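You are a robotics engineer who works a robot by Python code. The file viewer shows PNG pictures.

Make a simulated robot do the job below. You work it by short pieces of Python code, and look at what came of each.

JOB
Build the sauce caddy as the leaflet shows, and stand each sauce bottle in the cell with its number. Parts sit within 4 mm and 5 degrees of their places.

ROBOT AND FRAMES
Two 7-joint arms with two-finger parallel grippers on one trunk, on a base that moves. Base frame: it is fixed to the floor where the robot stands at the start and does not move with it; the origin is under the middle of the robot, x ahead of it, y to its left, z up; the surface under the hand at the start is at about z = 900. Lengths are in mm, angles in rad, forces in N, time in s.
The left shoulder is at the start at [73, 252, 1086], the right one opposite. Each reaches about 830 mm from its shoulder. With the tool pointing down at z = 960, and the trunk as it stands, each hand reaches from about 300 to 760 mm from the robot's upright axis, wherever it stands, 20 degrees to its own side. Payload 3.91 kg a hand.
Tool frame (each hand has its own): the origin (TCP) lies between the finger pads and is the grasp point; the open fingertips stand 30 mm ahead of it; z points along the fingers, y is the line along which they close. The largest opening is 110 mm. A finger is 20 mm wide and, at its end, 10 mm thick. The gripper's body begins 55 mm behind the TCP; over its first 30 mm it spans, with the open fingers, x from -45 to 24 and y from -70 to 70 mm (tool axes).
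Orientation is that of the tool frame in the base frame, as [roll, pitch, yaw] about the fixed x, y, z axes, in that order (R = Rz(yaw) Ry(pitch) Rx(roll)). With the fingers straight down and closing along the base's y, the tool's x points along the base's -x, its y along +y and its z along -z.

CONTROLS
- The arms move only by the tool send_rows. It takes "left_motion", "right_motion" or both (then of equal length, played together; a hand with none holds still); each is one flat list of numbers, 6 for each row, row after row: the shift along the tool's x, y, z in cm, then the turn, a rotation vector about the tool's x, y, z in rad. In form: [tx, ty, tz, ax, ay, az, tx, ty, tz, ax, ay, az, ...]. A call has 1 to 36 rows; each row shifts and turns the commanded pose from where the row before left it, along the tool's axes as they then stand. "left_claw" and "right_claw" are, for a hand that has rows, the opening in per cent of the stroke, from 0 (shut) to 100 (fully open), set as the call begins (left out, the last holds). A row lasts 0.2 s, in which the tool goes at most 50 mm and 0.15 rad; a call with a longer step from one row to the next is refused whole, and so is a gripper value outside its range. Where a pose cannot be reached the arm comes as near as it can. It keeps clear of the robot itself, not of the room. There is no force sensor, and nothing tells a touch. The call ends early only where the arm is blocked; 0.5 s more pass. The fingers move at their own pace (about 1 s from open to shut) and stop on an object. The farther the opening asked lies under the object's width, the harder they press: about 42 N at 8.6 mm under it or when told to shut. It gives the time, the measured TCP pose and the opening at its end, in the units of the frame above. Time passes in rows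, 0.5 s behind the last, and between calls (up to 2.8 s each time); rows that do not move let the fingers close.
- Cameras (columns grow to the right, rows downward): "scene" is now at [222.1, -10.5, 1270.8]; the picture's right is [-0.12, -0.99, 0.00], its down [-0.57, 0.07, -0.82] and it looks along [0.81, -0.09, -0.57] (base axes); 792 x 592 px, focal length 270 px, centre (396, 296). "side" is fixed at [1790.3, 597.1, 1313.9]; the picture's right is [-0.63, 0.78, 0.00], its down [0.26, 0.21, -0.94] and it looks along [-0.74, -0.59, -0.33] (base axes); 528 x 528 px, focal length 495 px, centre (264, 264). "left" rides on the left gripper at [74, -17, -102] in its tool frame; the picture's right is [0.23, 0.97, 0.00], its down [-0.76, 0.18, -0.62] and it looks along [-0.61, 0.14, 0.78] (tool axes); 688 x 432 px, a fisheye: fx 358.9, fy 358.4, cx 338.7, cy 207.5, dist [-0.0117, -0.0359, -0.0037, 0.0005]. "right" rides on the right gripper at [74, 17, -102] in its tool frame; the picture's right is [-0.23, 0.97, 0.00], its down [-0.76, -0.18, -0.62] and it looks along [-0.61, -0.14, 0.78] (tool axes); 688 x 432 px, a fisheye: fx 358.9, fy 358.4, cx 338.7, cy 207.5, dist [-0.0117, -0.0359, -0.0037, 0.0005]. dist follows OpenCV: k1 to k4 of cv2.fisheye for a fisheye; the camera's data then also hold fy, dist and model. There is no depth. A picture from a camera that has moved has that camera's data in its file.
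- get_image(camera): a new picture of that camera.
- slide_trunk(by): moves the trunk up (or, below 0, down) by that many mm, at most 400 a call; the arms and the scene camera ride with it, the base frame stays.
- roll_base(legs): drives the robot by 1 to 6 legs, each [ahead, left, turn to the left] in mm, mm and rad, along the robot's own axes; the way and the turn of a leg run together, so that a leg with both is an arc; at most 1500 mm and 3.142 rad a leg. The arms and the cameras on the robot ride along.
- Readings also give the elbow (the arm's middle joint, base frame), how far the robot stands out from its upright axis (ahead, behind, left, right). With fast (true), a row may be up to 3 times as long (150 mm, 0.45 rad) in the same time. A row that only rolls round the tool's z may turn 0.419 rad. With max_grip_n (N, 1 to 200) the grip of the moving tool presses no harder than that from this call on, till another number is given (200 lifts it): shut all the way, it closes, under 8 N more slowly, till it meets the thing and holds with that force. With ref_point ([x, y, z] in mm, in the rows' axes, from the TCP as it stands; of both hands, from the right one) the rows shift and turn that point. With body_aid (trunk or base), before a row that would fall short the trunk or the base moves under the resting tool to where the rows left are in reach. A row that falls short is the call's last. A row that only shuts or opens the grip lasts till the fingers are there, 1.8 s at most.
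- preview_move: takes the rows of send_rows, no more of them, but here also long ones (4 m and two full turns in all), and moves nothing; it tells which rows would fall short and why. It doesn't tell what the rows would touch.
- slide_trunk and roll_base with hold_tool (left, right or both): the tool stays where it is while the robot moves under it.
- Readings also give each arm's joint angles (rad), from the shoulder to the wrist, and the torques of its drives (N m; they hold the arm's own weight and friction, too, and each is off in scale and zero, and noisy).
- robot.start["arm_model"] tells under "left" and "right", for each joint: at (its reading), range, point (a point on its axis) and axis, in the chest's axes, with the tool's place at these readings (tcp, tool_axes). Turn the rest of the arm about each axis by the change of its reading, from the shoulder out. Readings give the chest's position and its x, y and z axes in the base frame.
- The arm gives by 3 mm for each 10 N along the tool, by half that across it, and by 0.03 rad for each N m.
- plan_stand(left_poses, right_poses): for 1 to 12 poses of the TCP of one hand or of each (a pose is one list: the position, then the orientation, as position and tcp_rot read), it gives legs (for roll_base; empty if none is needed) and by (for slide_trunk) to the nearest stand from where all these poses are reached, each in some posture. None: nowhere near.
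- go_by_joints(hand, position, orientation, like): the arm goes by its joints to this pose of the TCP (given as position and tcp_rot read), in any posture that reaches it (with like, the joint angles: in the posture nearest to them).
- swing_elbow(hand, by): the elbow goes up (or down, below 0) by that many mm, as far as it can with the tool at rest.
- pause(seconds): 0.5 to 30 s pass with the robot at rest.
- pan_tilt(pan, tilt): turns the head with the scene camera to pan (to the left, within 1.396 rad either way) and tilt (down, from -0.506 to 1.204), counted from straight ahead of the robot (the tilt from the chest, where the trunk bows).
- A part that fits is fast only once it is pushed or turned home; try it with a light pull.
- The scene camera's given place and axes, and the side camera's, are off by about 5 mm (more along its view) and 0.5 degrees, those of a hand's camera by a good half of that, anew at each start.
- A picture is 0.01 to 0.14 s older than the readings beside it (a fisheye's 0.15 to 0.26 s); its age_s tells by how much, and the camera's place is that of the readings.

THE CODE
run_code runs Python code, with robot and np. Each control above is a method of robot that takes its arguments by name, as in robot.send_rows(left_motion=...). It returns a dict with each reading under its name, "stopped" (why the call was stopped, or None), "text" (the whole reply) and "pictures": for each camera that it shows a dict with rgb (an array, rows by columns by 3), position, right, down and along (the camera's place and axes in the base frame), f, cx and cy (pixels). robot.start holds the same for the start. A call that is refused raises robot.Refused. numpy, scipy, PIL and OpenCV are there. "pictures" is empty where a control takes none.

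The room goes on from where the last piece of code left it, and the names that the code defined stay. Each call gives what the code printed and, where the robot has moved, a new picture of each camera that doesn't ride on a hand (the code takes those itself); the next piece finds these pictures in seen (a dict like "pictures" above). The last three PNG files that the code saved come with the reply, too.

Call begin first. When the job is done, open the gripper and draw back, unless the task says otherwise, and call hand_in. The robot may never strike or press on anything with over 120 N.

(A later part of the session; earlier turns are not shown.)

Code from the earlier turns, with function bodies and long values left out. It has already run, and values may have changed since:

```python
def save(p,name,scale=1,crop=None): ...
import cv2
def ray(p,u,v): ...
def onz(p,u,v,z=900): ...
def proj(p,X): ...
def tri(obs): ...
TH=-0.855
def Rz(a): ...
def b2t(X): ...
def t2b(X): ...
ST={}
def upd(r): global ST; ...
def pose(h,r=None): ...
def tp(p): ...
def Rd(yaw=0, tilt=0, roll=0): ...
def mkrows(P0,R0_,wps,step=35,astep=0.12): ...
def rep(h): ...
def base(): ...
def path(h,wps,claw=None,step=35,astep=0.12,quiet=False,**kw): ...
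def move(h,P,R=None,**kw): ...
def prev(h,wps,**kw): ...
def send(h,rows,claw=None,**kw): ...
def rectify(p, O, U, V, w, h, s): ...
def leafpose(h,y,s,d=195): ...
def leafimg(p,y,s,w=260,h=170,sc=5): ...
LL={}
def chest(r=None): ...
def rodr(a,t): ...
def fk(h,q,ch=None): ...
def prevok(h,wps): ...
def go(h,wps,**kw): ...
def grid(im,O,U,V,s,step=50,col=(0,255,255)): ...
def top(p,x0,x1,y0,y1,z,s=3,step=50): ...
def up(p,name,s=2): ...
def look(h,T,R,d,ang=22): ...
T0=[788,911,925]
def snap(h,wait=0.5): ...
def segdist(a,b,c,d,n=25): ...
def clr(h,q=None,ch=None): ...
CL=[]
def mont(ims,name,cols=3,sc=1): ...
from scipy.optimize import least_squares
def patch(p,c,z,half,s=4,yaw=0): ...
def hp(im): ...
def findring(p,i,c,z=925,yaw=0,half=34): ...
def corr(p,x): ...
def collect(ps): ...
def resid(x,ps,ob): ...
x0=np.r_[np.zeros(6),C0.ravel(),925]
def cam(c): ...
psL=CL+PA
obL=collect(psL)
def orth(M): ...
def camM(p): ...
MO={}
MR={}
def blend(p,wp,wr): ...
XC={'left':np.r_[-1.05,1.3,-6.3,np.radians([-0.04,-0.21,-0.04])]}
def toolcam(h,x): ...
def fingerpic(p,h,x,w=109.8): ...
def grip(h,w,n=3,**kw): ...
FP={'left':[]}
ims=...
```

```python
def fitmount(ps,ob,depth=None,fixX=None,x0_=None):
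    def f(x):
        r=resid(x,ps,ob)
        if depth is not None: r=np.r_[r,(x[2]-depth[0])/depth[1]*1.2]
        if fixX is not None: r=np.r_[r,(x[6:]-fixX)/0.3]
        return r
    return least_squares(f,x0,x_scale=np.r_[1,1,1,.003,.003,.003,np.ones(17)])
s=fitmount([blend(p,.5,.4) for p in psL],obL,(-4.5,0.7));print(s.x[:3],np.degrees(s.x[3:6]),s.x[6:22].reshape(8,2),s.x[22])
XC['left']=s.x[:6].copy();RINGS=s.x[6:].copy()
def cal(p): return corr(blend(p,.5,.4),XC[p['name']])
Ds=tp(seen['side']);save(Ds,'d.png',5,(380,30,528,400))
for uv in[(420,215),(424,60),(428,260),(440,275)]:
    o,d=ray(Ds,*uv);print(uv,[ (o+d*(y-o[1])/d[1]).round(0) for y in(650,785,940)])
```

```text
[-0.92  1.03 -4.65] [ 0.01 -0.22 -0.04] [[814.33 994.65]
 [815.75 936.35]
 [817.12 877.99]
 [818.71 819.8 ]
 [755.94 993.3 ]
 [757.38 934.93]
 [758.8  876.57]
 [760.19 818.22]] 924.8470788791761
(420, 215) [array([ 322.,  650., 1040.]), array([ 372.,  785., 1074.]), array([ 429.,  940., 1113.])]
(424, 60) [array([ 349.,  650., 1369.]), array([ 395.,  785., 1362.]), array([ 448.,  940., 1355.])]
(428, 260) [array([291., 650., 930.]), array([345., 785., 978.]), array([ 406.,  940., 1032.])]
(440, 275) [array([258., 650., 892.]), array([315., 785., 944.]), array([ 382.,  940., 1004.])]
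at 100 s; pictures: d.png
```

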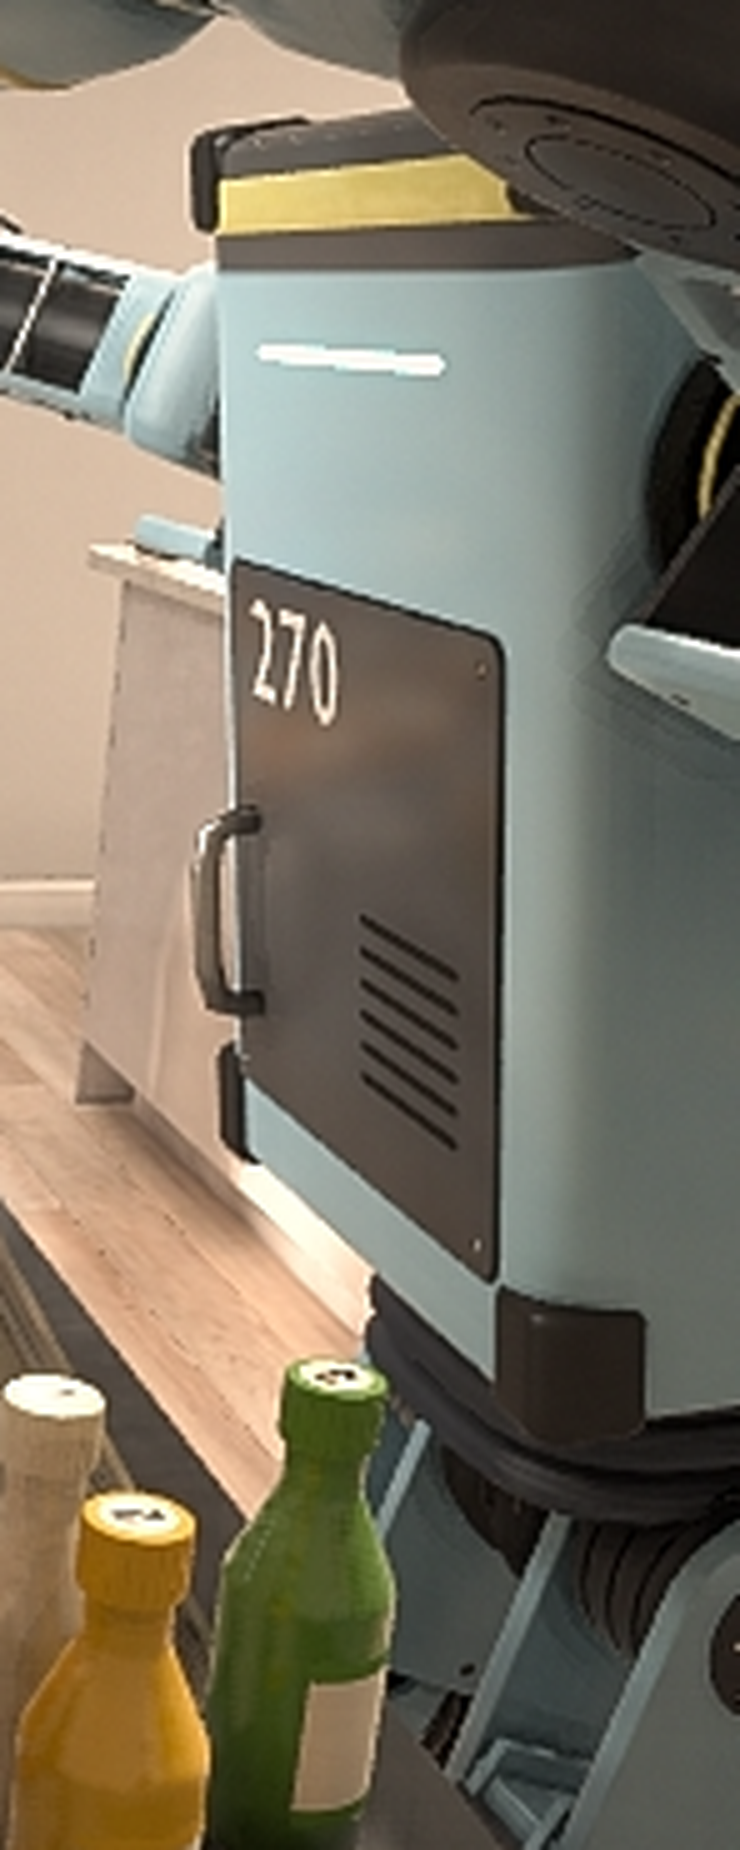

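```python
go('left',[([620,1200,1280],Rd(30,15))])
go('right',[([640,520,1260],Rd(-20,10))])
def drive(x,y,hd=0.0,**kw):
    bx,by,a=ST['robot x, y, heading'];c=b2t([bx,by,0]);a-=TH
    d=Rz(a).T@np.array([x-c[0],y-c[1],0])
    r=upd(robot.roll_base(legs=[[float(d[0]),float(d[1]),float(hd-a)]],**kw))
    ex=[l for l in r['text'].split('\n') if not l.startswith(('time_s','left_','right_','trunk t','robot x','stands','chest','head p','left joints allow','right joints allow'))]
    if r['stopped'] or ex: print('!!',r['stopped'],ex)
    base();return r
drive(298,890);rep('left');rep('right')
```

```text
left P [ 622.1 1200.9 1279.3] rot(xyz vs down) [ -0.1 -15.   30.3] w 109.9 q [2.311, 1.262, -1.613, 1.937, -1.456, 1.897, -1.96] elb [ 358. 1346. 1326.]
right P [ 641.7  519.1 1259.9] rot(xyz vs down) [  0.1  -9.7 -19.8] w 109.8 q [2.185, 0.939, -1.541, 1.96, -1.325, 1.806, -1.754] elb [ 451.  284. 1356.]
base [301.4 889.5] hd -0.008 trunk [-509.0, 5.0] chest [ 290.  890. 1258.] head [0.0, 0.848] t 104.9
left P [ 682.2 1304.4 1278.7] rot(xyz vs down) [ -0.  -15.   29.9] w 109.9 q [2.313, 1.26, -1.613, 1.937, -1.454, 1.899, -1.96] elb [ 420. 1448. 1327.]
right P [ 697.6  619.2 1260.3] rot(xyz vs down) [ -0.   -9.7 -20.2] w 109.8 q [2.185, 0.941, -1.541, 1.962, -1.323, 1.806, -1.752] elb [ 506.  389. 1356.]
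at 105 s; pictures: scene, side
```

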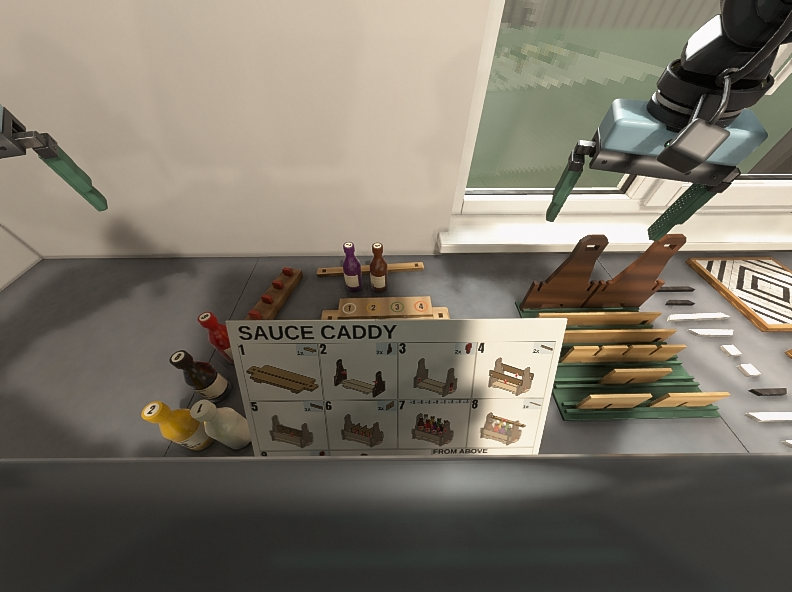

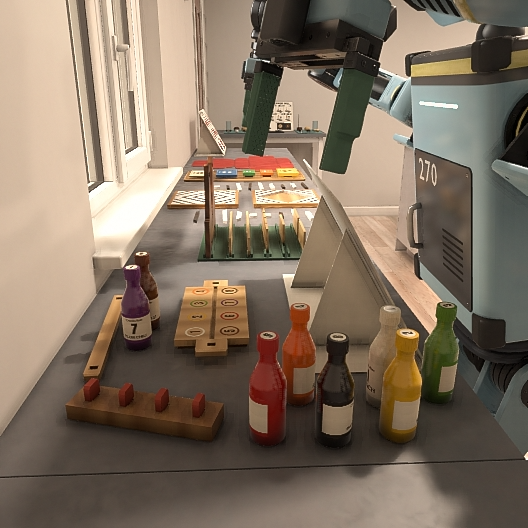

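```python
CR=[]
go('right',[([760,780,1250],Rd(0,0)),look('right',T0,Rd(0,0),430,15)]);print(clr('right'));CR.append(snap('right'))
go('right',[look('right',T0,Rd(0,-10),360)]);print(clr('right'));CR.append(snap('right'))
r=upd(robot.swing_elbow(hand='right',by=60));rep('right');print(clr('right'));CR.append(snap('right'))
go('right',[look('right',T0,Rd(0,-10),300)]);print(clr('right'));CR.append(snap('right'))
up(CR[-1],'r.png')
```

```text
right P [ 750.7  946.4 1236.8] rot(xyz vs down) [-0.  -0.1 -0.3] w 109.8 q [2.058, -0.017, -1.531, 1.175, -1.265, 1.73, -1.915] elb [ 619.  673. 1367.]
{'upper': 180, 'fore': 203, 'hand': 177, 'cam': 193}
right P [ 770.3  936.7 1161.5] rot(xyz vs down) [ 0.1 10.   0.3] w 109.8 q [1.899, -0.045, -1.571, 1.033, -1.25, 1.737, -2.044] elb [ 637.  679. 1319.]
{'upper': 139, 'fore': 155, 'hand': 182, 'cam': 166}
right P [ 770.2  939.2 1161.9] rot(xyz vs down) [ 0.1 10.3  0.3] w 109.8 q [2.143, -0.103, -2.023, 1.03, -0.796, 1.508, -2.185] elb [ 614.  698. 1384.]
{'upper': 189, 'fore': 213, 'hand': 182, 'cam': 166}
right P [ 780.7  927.  1102.2] rot(xyz vs down) [-0.3 10.1  0.3] w 109.8 q [2.061, -0.096, -2.086, 1.049, -0.84, 1.415, -2.204] elb [ 625.  693. 1352.]
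{'upper': 168, 'fore': 186, 'hand': 201, 'cam': 146}
at 112 s; pictures: scene, side, r.png
```

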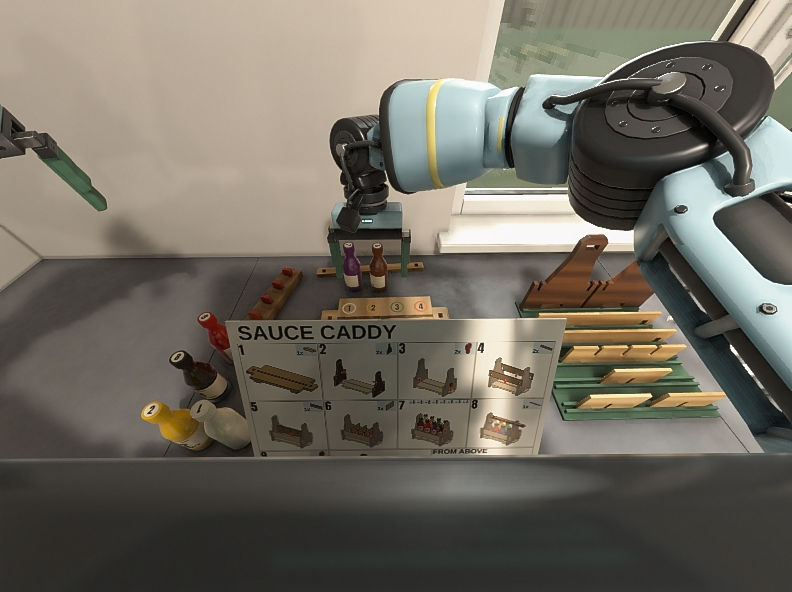

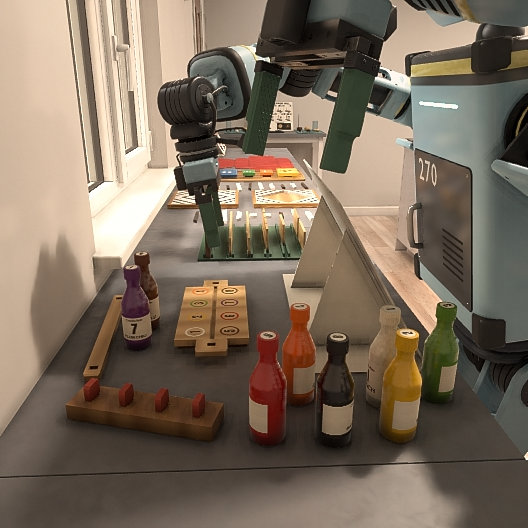

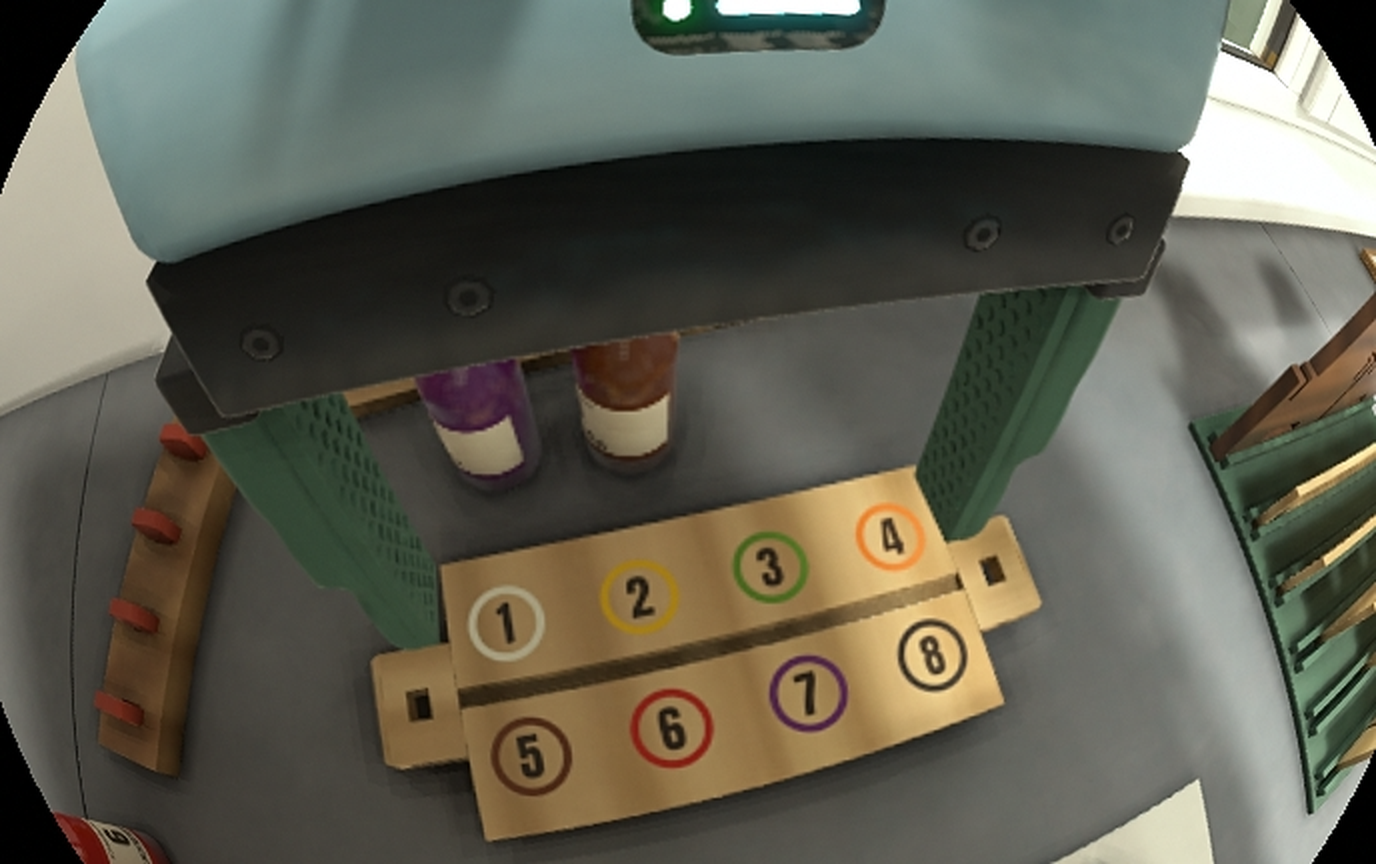

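```python
for y,t,ro,d,ang in[(30,-10,0,310,22),(-45,-5,0,300,22),(-45,0,-12,310,22),(-90,0,0,300,22),(-90,-20,0,300,22),(-135,0,0,300,22),(-170,0,0,300,22),(-135,0,0,430,15),(-90,-10,0,430,18),(-45,0,0,440,15)]:
    P,R=look('right',T0,Rd(y,t,ro),d,ang)
    if prevok('right',[(P,R)]):
        path('right',[(P,R)]); CR.append(snap('right')); print(clr('right'))
MO['right']=np.mean([p['tcp'][1].T@(p['position']-p['tcp'][0]) for p in CR],0)
MR['right']=orth(np.mean([p['tcp'][1].T@camM(p) for p in CR],0));print(MO)
obR=collect(CR);print(len(obR))
psR=[blend(p,.5,.4) for p in CR]
s=fitmount(psR,obR);print(s.x[:3],np.degrees(s.x[3:6]),(s.x[6:]-RINGS),np.sqrt(np.mean(s.fun**2)))
s2=fitmount(psR,obR,fixX=RINGS);print(s2.x[:3],np.degrees(s2.x[3:6]),(s2.x[6:]-RINGS),np.sqrt(np.mean(s2.fun**2)))
XC['right']=s.x[:6].copy()
mont(fingerpic(robot.start['pictures']['right'],'right',XC['right']),'a.png',2)
```

```text
right P [ 768.3  924.6 1111.7] rot(xyz vs down) [ 0.1 10.  30.2] w 109.8 q [2.061, -0.087, -2.009, 1.1, -0.951, 1.491, -2.639] elb [ 623.  690. 1354.]
{'upper': 170, 'fore': 188, 'hand': 187, 'cam': 137}
right P [ 785.   940.3 1104. ] rot(xyz vs down) [  0.3   4.8 -45.2] w 109.8 q [2.142, -0.105, -2.185, 1.148, -0.78, 1.203, -1.401] elb [ 615.  695. 1381.]
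{'upper': 189, 'fore': 201, 'hand': 201, 'cam': 170}
right P [ 746.6  927.4 1106.2] rot(xyz vs down) [ 12.    0.  -45.2] w 109.8 q [2.363, -0.009, -2.264, 1.609, -0.913, 0.812, -1.147] elb [ 585.  660. 1443.]
{'upper': 232, 'fore': 180, 'hand': 146, 'cam': 111}
right P [ 808.5  949.6 1102.1] rot(xyz vs down) [ -0.3   0.2 -89.7] w 109.8 q [2.11, -0.176, -2.18, 1.011, -0.846, 1.271, -0.632] elb [ 618.  719. 1366.]
{'upper': 178, 'fore': 192, 'hand': 219, 'cam': 229}
right P [ 805.9  887.2 1101.2] rot(xyz vs down) [  0.3  19.9 -90.4] w 109.8 q [2.087, 0.225, -2.08, 1.395, -0.895, 0.962, -0.665] elb [ 621.  587. 1363.]
{'upper': 191, 'fore': 190, 'hand': 214, 'cam': 222}
right P [ 827.7  922.5 1097.9] rot(xyz vs down) [   0.     0.2 -135. ] w 109.8 q [2.075, -0.129, -2.18, 0.981, -0.883, 1.285, 0.105] elb [ 620.  703. 1358.]
{'upper': 172, 'fore': 189, 'hand': 239, 'cam': 247}
right P [ 826.5  899.6 1098.4] rot(xyz vs down) [   0.    -0.3 -169.9] w 109.8 q [2.114, -0.079, -2.218, 1.051, -0.852, 1.258, 0.696] elb [ 622.  683. 1369.]
{'upper': 179, 'fore': 198, 'hand': 240, 'cam': 250}
right P [ 838.   911.5 1237.8] rot(xyz vs down) [  -0.1   -0.2 -134.9] w 109.8 q [2.19, -0.162, -2.025, 0.698, -0.874, 1.625, -0.023] elb [ 604.  716. 1392.]
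{'upper': 200, 'fore': 226, 'hand': 261, 'cam': 325}
right P [ 822.2  916.1 1233.5] rot(xyz vs down) [  0.2  10.  -89.8] w 109.8 q [2.173, 0.014, -1.874, 0.979, -0.925, 1.463, -0.682] elb [ 612.  659. 1397.]
{'upper': 201, 'fore': 230, 'hand': 245, 'cam': 308}
right P [ 786.7  964.1 1245. ] rot(xyz vs down) [ -0.   -0.1 -45.1] w 109.8 q [2.176, -0.171, -1.792, 0.862, -1.033, 1.655, -1.353] elb [ 603.  720. 1394.]
{'upper': 202, 'fore': 228, 'hand': 214, 'cam': 241}
{'left': array([  73.58,  -16.86, -103.92]), 'right': array([  73.24,   16.71, -103.22])}
104
[ 1.45  0.91 -3.79] [-0.23 -0.78  0.85] [ 1.02 -0.96 -0.17 -1.1  -1.36 -1.32 -2.68 -1.75  0.87  0.15 -0.39  0.09 -1.59 -0.12 -2.79 -0.42  0.68] 0.33870969060939593
[-0.62  1.02 -2.25] [-0.05 -0.06 -0.14] [-0.39 -0.23 -0.4  -0.27 -0.37 -0.26 -0.41 -0.33 -0.35 -0.29 -0.4  -0.3  -0.37 -0.27 -0.32 -0.26  0.16] 0.5607743247074342
at 135 s; pictures: scene, side, a.png
```

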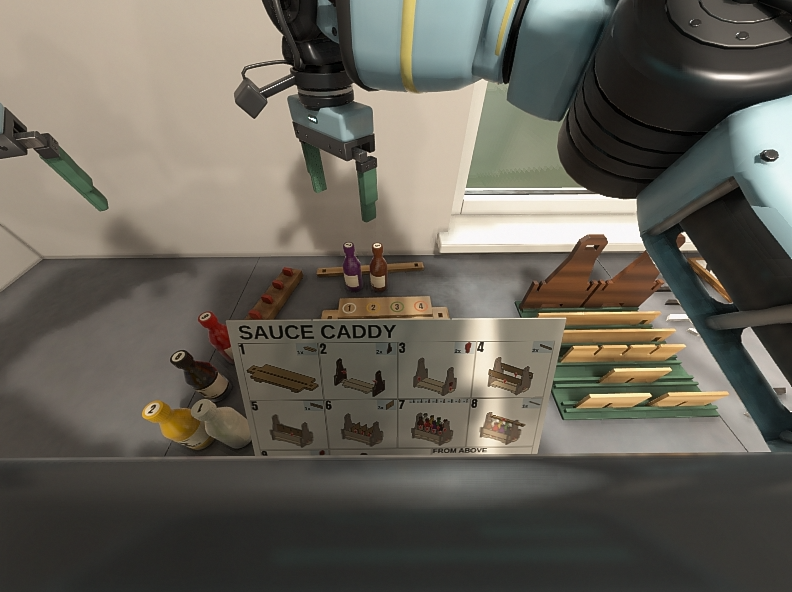

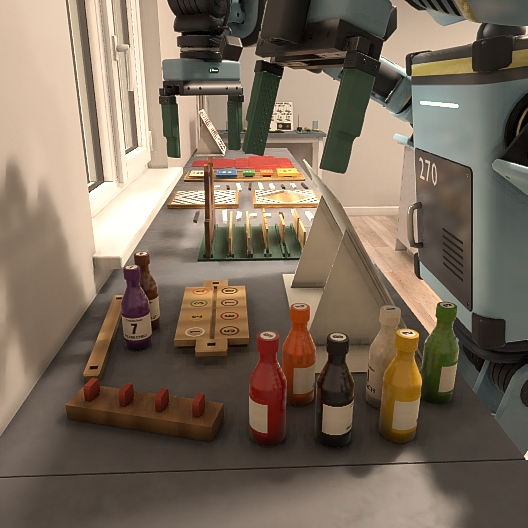

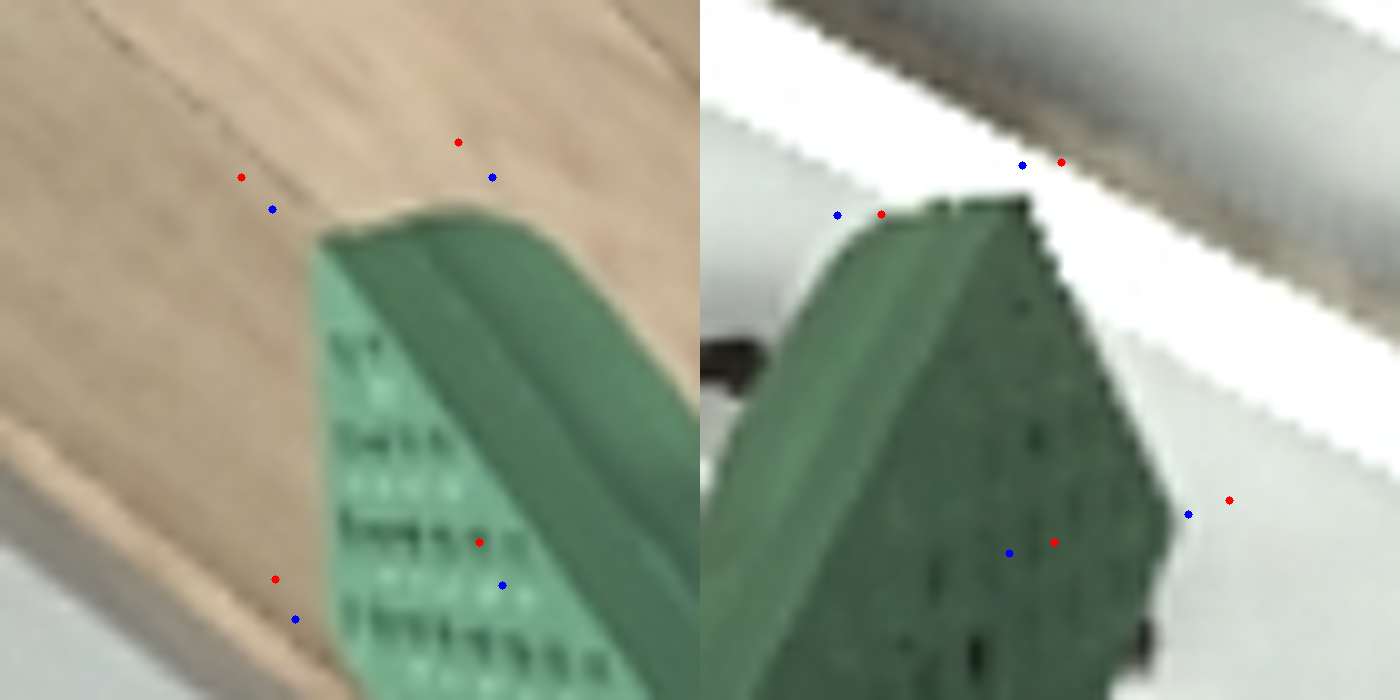

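```python
XLold=np.r_[-1.05,1.3,-6.3,np.radians([-0.04,-0.21,-0.04])]
def cc(h,x,sg,w):
    return proj(toolcam(h,x),[[a,sg*(w/2+b),30] for a in(10,-10) for b in(0,10)]).mean(0).astype(int)
FO=[]
for h,x,w,sg,a,px,sc in [('left',XLold,109.8,1,1,(415,192),10),('left',XLold,109.8,1,-1,(255,518),10),('left',XLold,109.8,-1,1,(435,178),10),('left',XLold,109.8,-1,-1,(408,575),10),
  ('right',XC['right'],109.8,1,1,(318,238),10),('right',XC['right'],109.8,1,-1,(328,635),10),('right',XC['right'],109.8,-1,1,(328,197),10),('right',XC['right'],109.8,-1,-1,(472,520),10),
  ('left',XLold,70.1,1,1,(192,93),5),('left',XLold,70.1,1,-1,(120,262),5),('left',XLold,70.1,-1,1,(233,92),5),('left',XLold,29.7,1,1,(183,85),5),('left',XLold,29.7,1,-1,(119,270),5),('left',XLold,29.7,-1,1,(243,98),5)]:
    FO.append((h,w,sg,a,np.array(px)/sc-0.5+cc(h,x,sg,w)-35))
psLb=[blend(p,.5,.4) for p in psL]
def fj(x,parts=False):
    xl,xr=x[:6],x[6:12];rg=x[12:29];dd=x[29:33];g,tz,hw=x[33:36]
    r1=resid(np.r_[xl,rg],psLb,obL)/1.0
    Xr=rg[:16].reshape(8,2);c=Xr.mean(0);Xr=(Xr-c)@Rz(dd[3])[:2,:2].T+c+dd[:2]
    r2=resid(np.r_[xr,Xr.ravel(),rg[16]+dd[2]],psR,obR)/1.0
    tc={'left':toolcam('left',xl),'right':toolcam('right',xr)}
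    r3=np.concatenate([proj(tc[h],[a*hw,sg*(w+g)/2,tz])-uv for h,w,sg,a,uv in FO])/0.6
    r4=np.r_[xl[:3]/[3,3,5],xr[:3]/[3,3,5],xl[3:]/0.005,xr[3:]/0.005,(tz-30)/1.5,dd[3]/0.01]
    return (r1,r2,r3,r4) if parts else np.r_[r1,r2,r3,r4]
s=least_squares(fj,np.r_[np.zeros(12),RINGS,0,0,0,0,2,30,10],x_scale=np.r_[[1,1,1,.003,.003,.003]*2,np.ones(20),.003,1,1,1])
x=s.x;sd=np.sqrt(np.diag(np.linalg.inv(s.jac.T@s.jac)))
print('L',x[:3],np.degrees(x[3:6]),sd[:3]);print('R',x[6:9],np.degrees(x[9:12]),sd[6:9]);print(x[12:28].reshape(8,2),x[28]);print('dd',x[29:32],np.degrees(x[32]),sd[29:32],np.degrees(sd[32]),'finger',x[33:],sd[33:])
print([np.sqrt(np.mean(r**2)).round(2) for r in fj(x,True)],fj(x,True)[2]*.6)
for h,xx in(('left',x[:6]),('right',x[6:12])): print(toolcam(h,xx)['position'])
```

```text
L [-2.08  1.91 -4.56] [ 0.13 -0.03 -0.04] [0.21 0.45 0.83]
R [-0.2   0.01 -2.27] [-0.2  -0.17 -0.17] [0.3  0.47 0.76]
[[814.25 994.7 ]
 [815.77 936.47]
 [817.24 878.11]
 [818.83 819.77]
 [755.9  993.27]
 [757.41 934.96]
 [758.92 876.6 ]
 [760.37 818.16]] 925.2427323335746
dd [-0.88 -0.62 -0.63] -0.0662586054777945 [0.17 0.17 0.67] 0.19385475661058668 finger [ 2.57 28.05  9.65] [0.39 0.57 0.09]
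[np.float64(0.43), np.float64(0.39), np.float64(0.67), np.float64(0.6)] [-0.53  0.17 -0.35  0.32 -0.1   0.46  0.06 -0.46 -0.28 -0.1   0.56 -0.5  -0.67 -0.58  0.96  0.42  0.06 -0.16  0.04  0.61 -0.2   0.28 -0.1   0.18
  0.31 -0.56 -0.02 -0.15]
[  74.42  -19.19 -108.69]
[  74.66   16.83 -105.  ]
at 135 s; pictures: none, as the robot has not moved
```

```python
XC['left']=x[:6].copy();XC['right']=x[6:12].copy();RINGS=x[12:29].copy()
rg=RINGS[:16].reshape(8,2);PC=rg.mean(0);PY=np.arctan2((rg[3]+rg[7]-rg[0]-rg[4])[0],-(rg[3]+rg[7]-rg[0]-rg[4])[1]);print(PC,np.degrees(PY))
RLOC=(rg-PC)@Rz(PY)[:2,:2];print(RLOC)
def fitplate(ps,c0=None,yaw0=None,z=925.0,thr=0.6,verbose=True,idx=range(8)):
    c0=PC if c0 is None else np.array(c0);yaw0=PY if yaw0 is None else yaw0
    A=[];B=[]
    for p in ps:
        for i in idx:
            c=c0+Rz(yaw0)[:2,:2]@RLOC[i]
            uv,m=findring(p,i,c,z,yaw0-PY0)
            if uv is not None and m>thr: A.append(RLOC[i]);B.append(onz(p,*uv,z)[:2])
    A=np.array(A);B=np.array(B)
    if len(A)<2: print('rings',len(A));return None
    s=least_squares(lambda x:(A@Rz(x[2])[:2,:2].T+x[:2]-B).ravel(),np.r_[c0,yaw0])
    if verbose: print('plate',s.x[:2],np.degrees(s.x[2]).round(2),'n',len(A),'rms',np.sqrt(np.mean(s.fun**2)).round(2))
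    return s.x
PY0=PY
def planeimg(p,O,U,V,u0,u1,v0,v1,s,step=10):
    # image: u to the right, v upward ; local coords labelled
    O=np.array(O,float);U=np.array(U,float);V=np.array(V,float)
    return rectify(p,O+U*u0+V*v1,U,-V,u1-u0,v1-v0,s)
def ticks(im,u0,u1,v0,v1,s,step=10,col=(0,255,255),lines=False):
    im=np.ascontiguousarray(im).copy();h,w=im.shape[:2]
    for c in np.arange(np.ceil(u0/step)*step,u1,step):
        i=int(round((c-u0)*s));cv2.line(im,(i,0),(i,8),col,1);cv2.line(im,(i,h-8),(i,h),col,1);cv2.putText(im,'%d'%c,(i-10,20),0,0.36,col)
        if lines:
            for d in np.arange(np.ceil(v0/step)*step,v1,step): cv2.circle(im,(i,int(round((v1-d)*s))),1,col,-1)
    for c in np.arange(np.ceil(v0/step)*step,v1,step):
        i=int(round((v1-c)*s));cv2.line(im,(0,i),(8,i),col,1);cv2.line(im,(w-8,i),(w,i),col,1);cv2.putText(im,'%d'%c,(10,i+4),0,0.36,col)
    return im
acc=[]
for p in [cal(q) for q in CL[:9]+CR[3:11]]:
    f=fitplate([p])
    acc.append(planeimg(p,[f[0],f[1],925],Rz(f[2])@[0,-1,0],Rz(f[2])@[1,0,0],-160,160,-70,70,5).astype(np.float32))
acc=np.array(acc);acc[acc.sum(3)==0]=np.nan
acc/=np.nanmean(acc[:,200:500,500:1000],axis=(1,2))[:,None,None,:]
PT=np.clip(np.nanmedian(acc,0)*np.array([170,130,80]),0,255).astype(np.uint8)
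save(ticks(PT,-160,160,-70,70,5,lines=True),'a.png')
```

```text
[787.34 906.51] 1.4791357025612468
[[ 29.18  87.47]
 [ 29.2   29.22]
 [ 29.16 -29.16]
 [ 29.24 -87.52]
 [-29.18  87.55]
 [-29.18  29.22]
 [-29.18 -29.16]
 [-29.24 -87.62]]
plate [787.98 906.94] 1.46 n 8 rms 0.11
plate [786.85 905.85] 1.51 n 8 rms 0.06
plate [787.76 906.36] 1.45 n 7 rms 0.05
plate [787.46 907.1 ] 1.45 n 7 rms 0.05
plate [787.8  907.04] 1.44 n 6 rms 0.07
plate [787.04 906.04] 1.42 n 6 rms 0.04
plate [787.31 905.96] 1.56 n 6 rms 0.06
plate [786.67 906.77] 1.42 n 7 rms 0.07
plate [787.25 906.82] 1.51 n 8 rms 0.07
plate [786.58 905.41] 1.43 n 8 rms 0.1
plate [786.23 905.23] 1.39 n 8 rms 0.11
plate [786.08 906.37] 1.45 n 7 rms 0.09
plate [786.47 906.18] 1.36 n 7 rms 0.12
plate [786.7  906.43] 1.44 n 6 rms 0.05
plate [786.62 906.13] 1.38 n 7 rms 0.05
plate [787.14 905.93] 1.48 n 8 rms 0.14
plate [786.22 905.56] 1.48 n 8 rms 0.05
at 135 s; pictures: a.png
```

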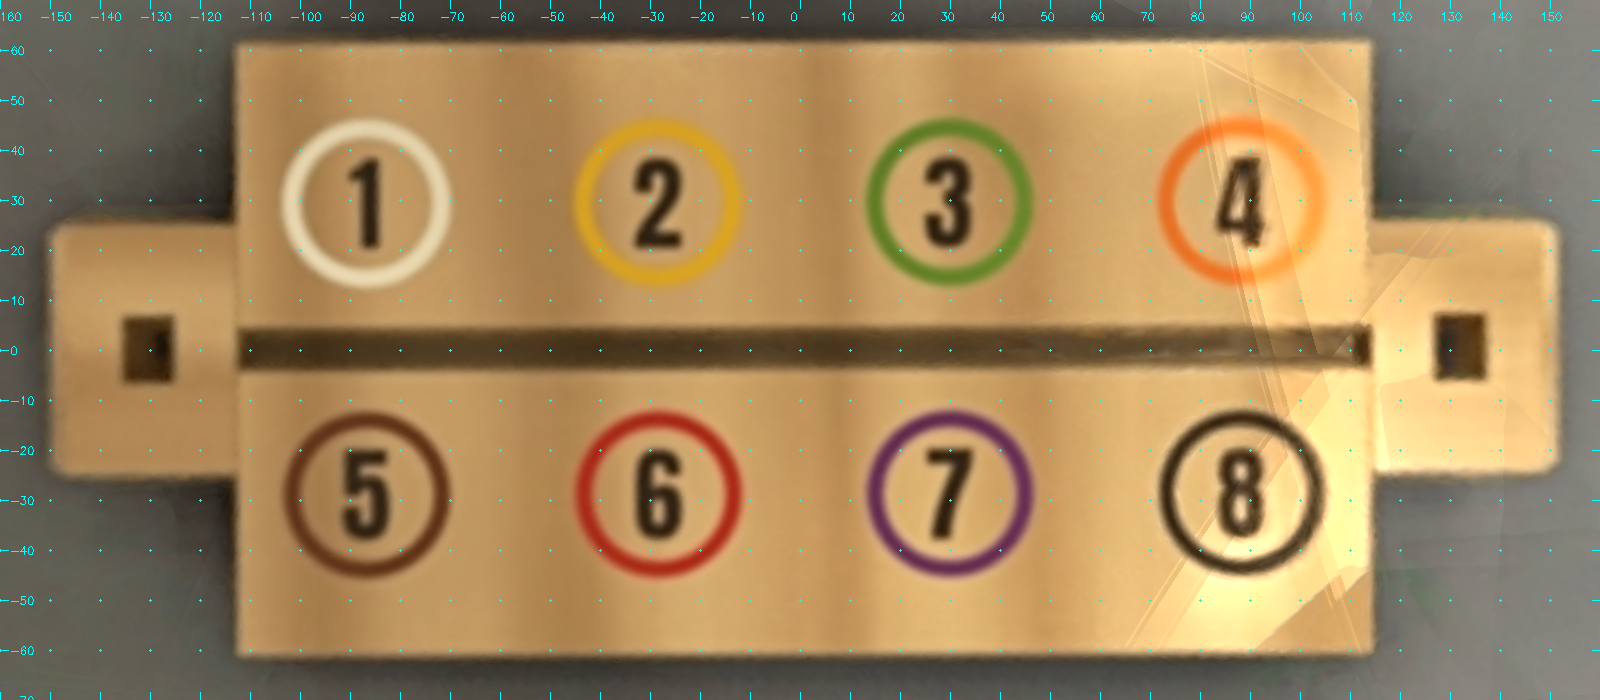

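```python
RLOC=RLOC-np.array([0.4,-0.8]);PC=PC+np.array([0.4,-0.8])
def sn(h): return cal(snap(h))
RK=[]
go('right',[([740,620,1260],Rd(-20,20)),([690,500,1160],Rd(0,40))]);RK.append(sn('right'))
go('right',[([690,350,1160],Rd(0,40))]);RK.append(sn('right'))
go('right',[([720,350,1070],Rd(0,45))]);RK.append(sn('right'))
go('right',[([720,490,1070],Rd(0,45))]);RK.append(sn('right'))
up(RK[0],'a.png');up(RK[2],'b.png');up(RK[3],'c.png')
```

```text
right P [ 689.5  497.7 1159.1] rot(xyz vs down) [  0.3 -40.2   0. ] w 109.8 q [2.34, 1.592, -2.014, 2.365, -1.948, 1.213, -2.302] elb [ 328.  307. 1260.]
right P [ 690.2  354.  1159.5] rot(xyz vs down) [ -0.1 -39.9   0.4] w 109.8 q [2.37, 1.81, -1.906, 2.046, -1.745, 1.203, -2.883] elb [ 279.  306. 1212.]
right P [ 722.   351.4 1071.2] rot(xyz vs down) [  0.1 -44.7   0. ] w 109.8 q [2.215, 1.749, -2.168, 1.969, -1.93, 0.766, -2.791] elb [ 284.  305. 1227.]
right P [ 720.8  488.6 1070.3] rot(xyz vs down) [ -0.1 -45.3   0.1] w 109.8 q [2.114, 1.548, -2.175, 2.29, -2.358, 0.899, -2.112] elb [ 339.  304. 1252.]
at 144 s; pictures: scene, side, a.png, b.png, c.png
```

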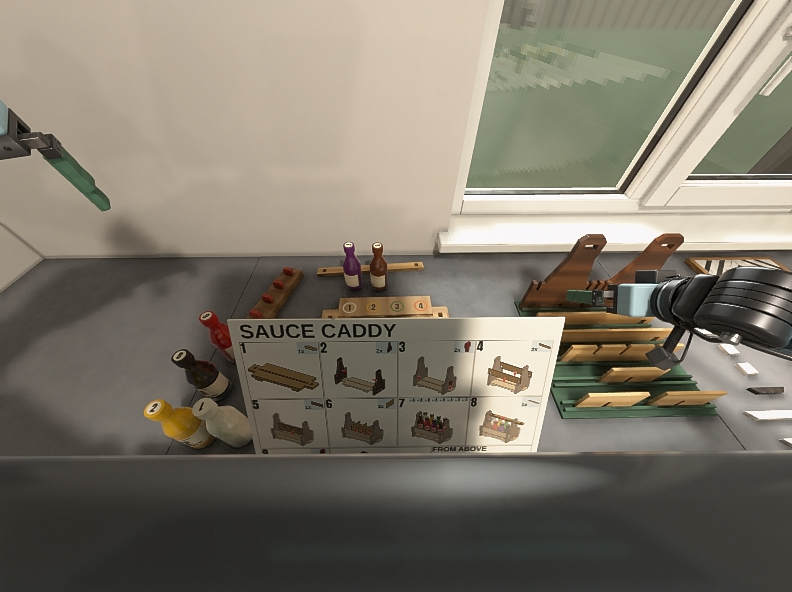

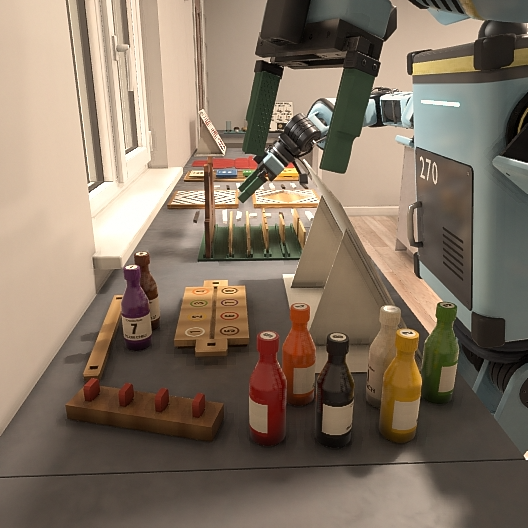

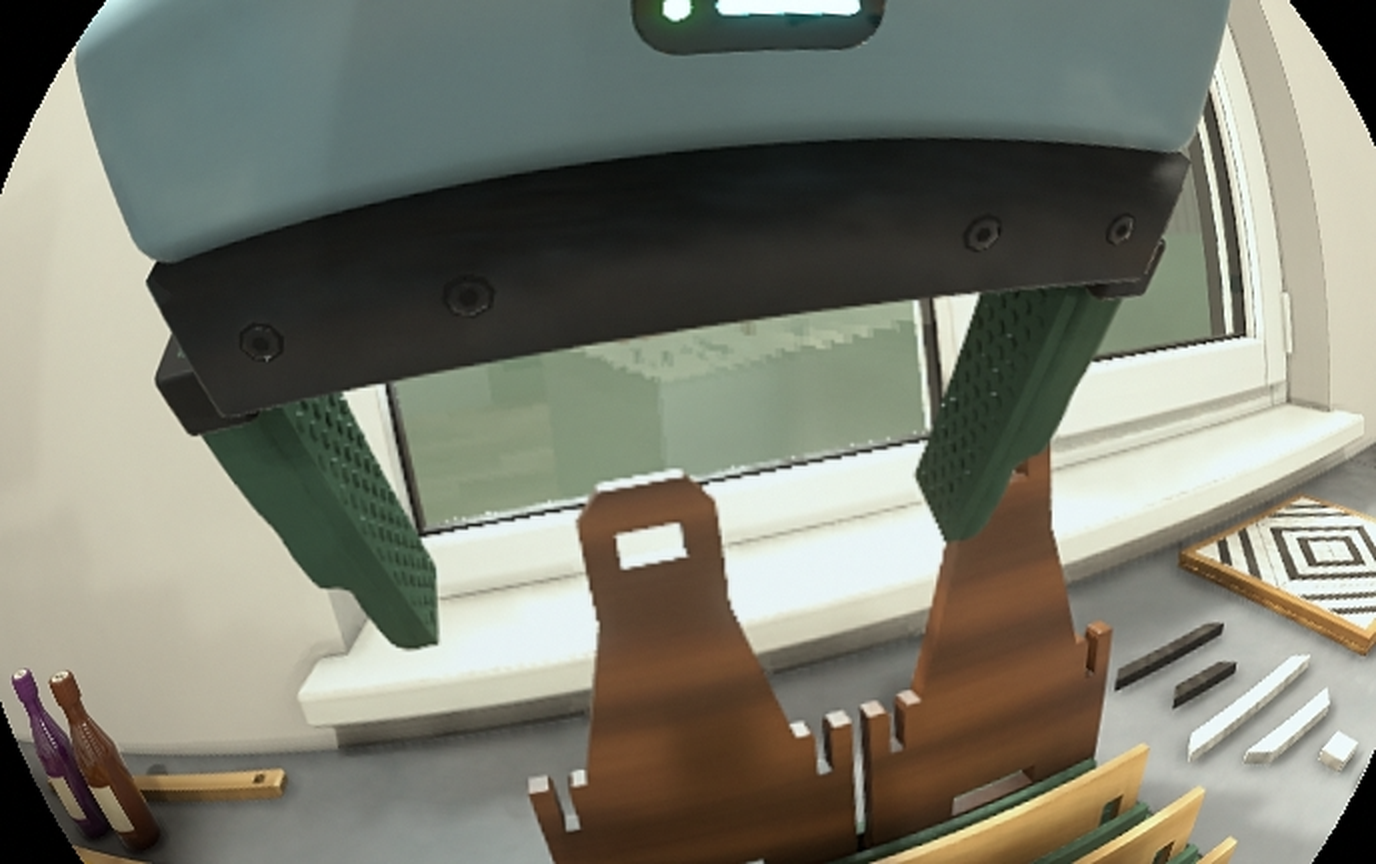

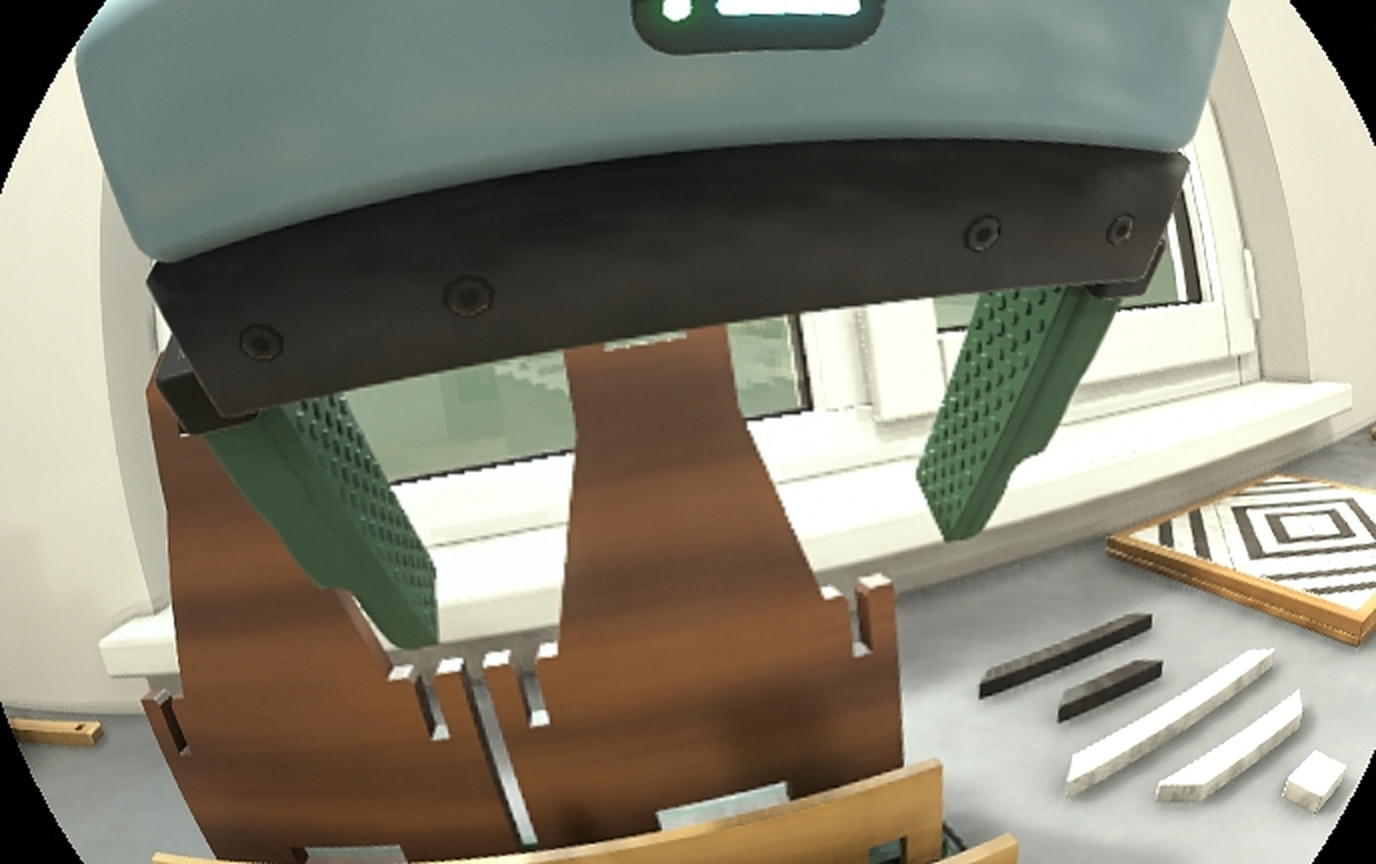

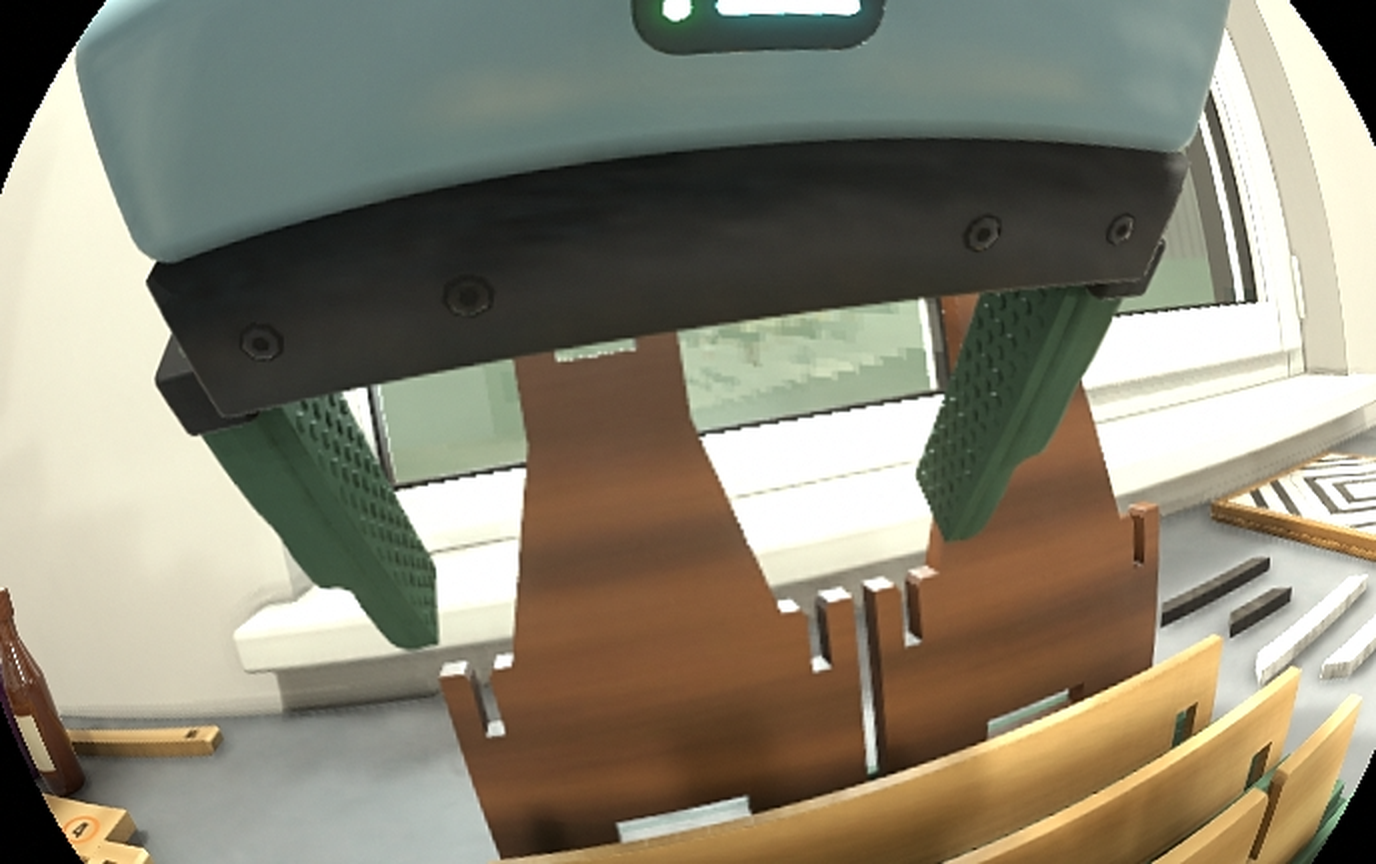

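```python
def U2(p,U,V): return (p,687-(U-0.5)/2,431-(V-0.5)/2)
for n,o in dict(AL=[(529,793),(143,703),(441,678)],AR=[(850,722),(463,670),(851,599)],BL=[(862,716),(484,666),(865,591)],BR=[(1112,631),(892,585),(1158,509)]).items():
    print(n,tri([U2(p,*uv) for p,uv in zip([RK[0],RK[2],RK[3]],o)]))
print('railA R top',tri([U2(RK[0],1146,748),U2(RK[2],941,765),U2(RK[3],1221,642)]))
print('railB R top',tri([U2(RK[0],1204,792),U2(RK[2],1018,843),U2(RK[3],1299,672)]))
```

```text
AL (array([ 815.67,  570.48, 1003.11]), [0.3, 0.5, 0.7])
AR (array([ 819.29,  426.6 , 1002.24]), [0.9, 0.8, 0.5])
BL (array([ 822.06,  419.75, 1001.99]), [1.3, 0.6, 1.2])
BR (array([ 817.44,  275.44, 1002.47]), [1.2, 0.7, 1.1])
railA R top (array([768.08, 282.64, 956.39]), [0.5, 0.7, 0.2])
railB R top (array([719.77, 282.64, 957.29]), [1.4, 0.5, 1.0])
at 144 s; pictures: none, as the robot has not moved
```

```python
def face(p,O,yaw,u0,u1,v0,v1,s,lean=0,step=10):
    U=Rz(yaw)@[0,-1,0];V=Rz(yaw)@[np.sin(lean),0,np.cos(lean)]
    return ticks(planeimg(p,O,U,V,u0,u1,v0,v1,s),u0,u1,v0,v1,s,step,lines=True)
mont([face(RK[i],[817.5,498.5,900],0.025,-85,85,0,220,4.5) for i in(0,3)],'a.png',2)
mont([face(RK[i],[819.7,347.6,900],-0.03,-85,85,0,220,4.5) for i in(1,2)],'b.png',2)
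```

```text
at 144 s; pictures: a.png, b.png
```

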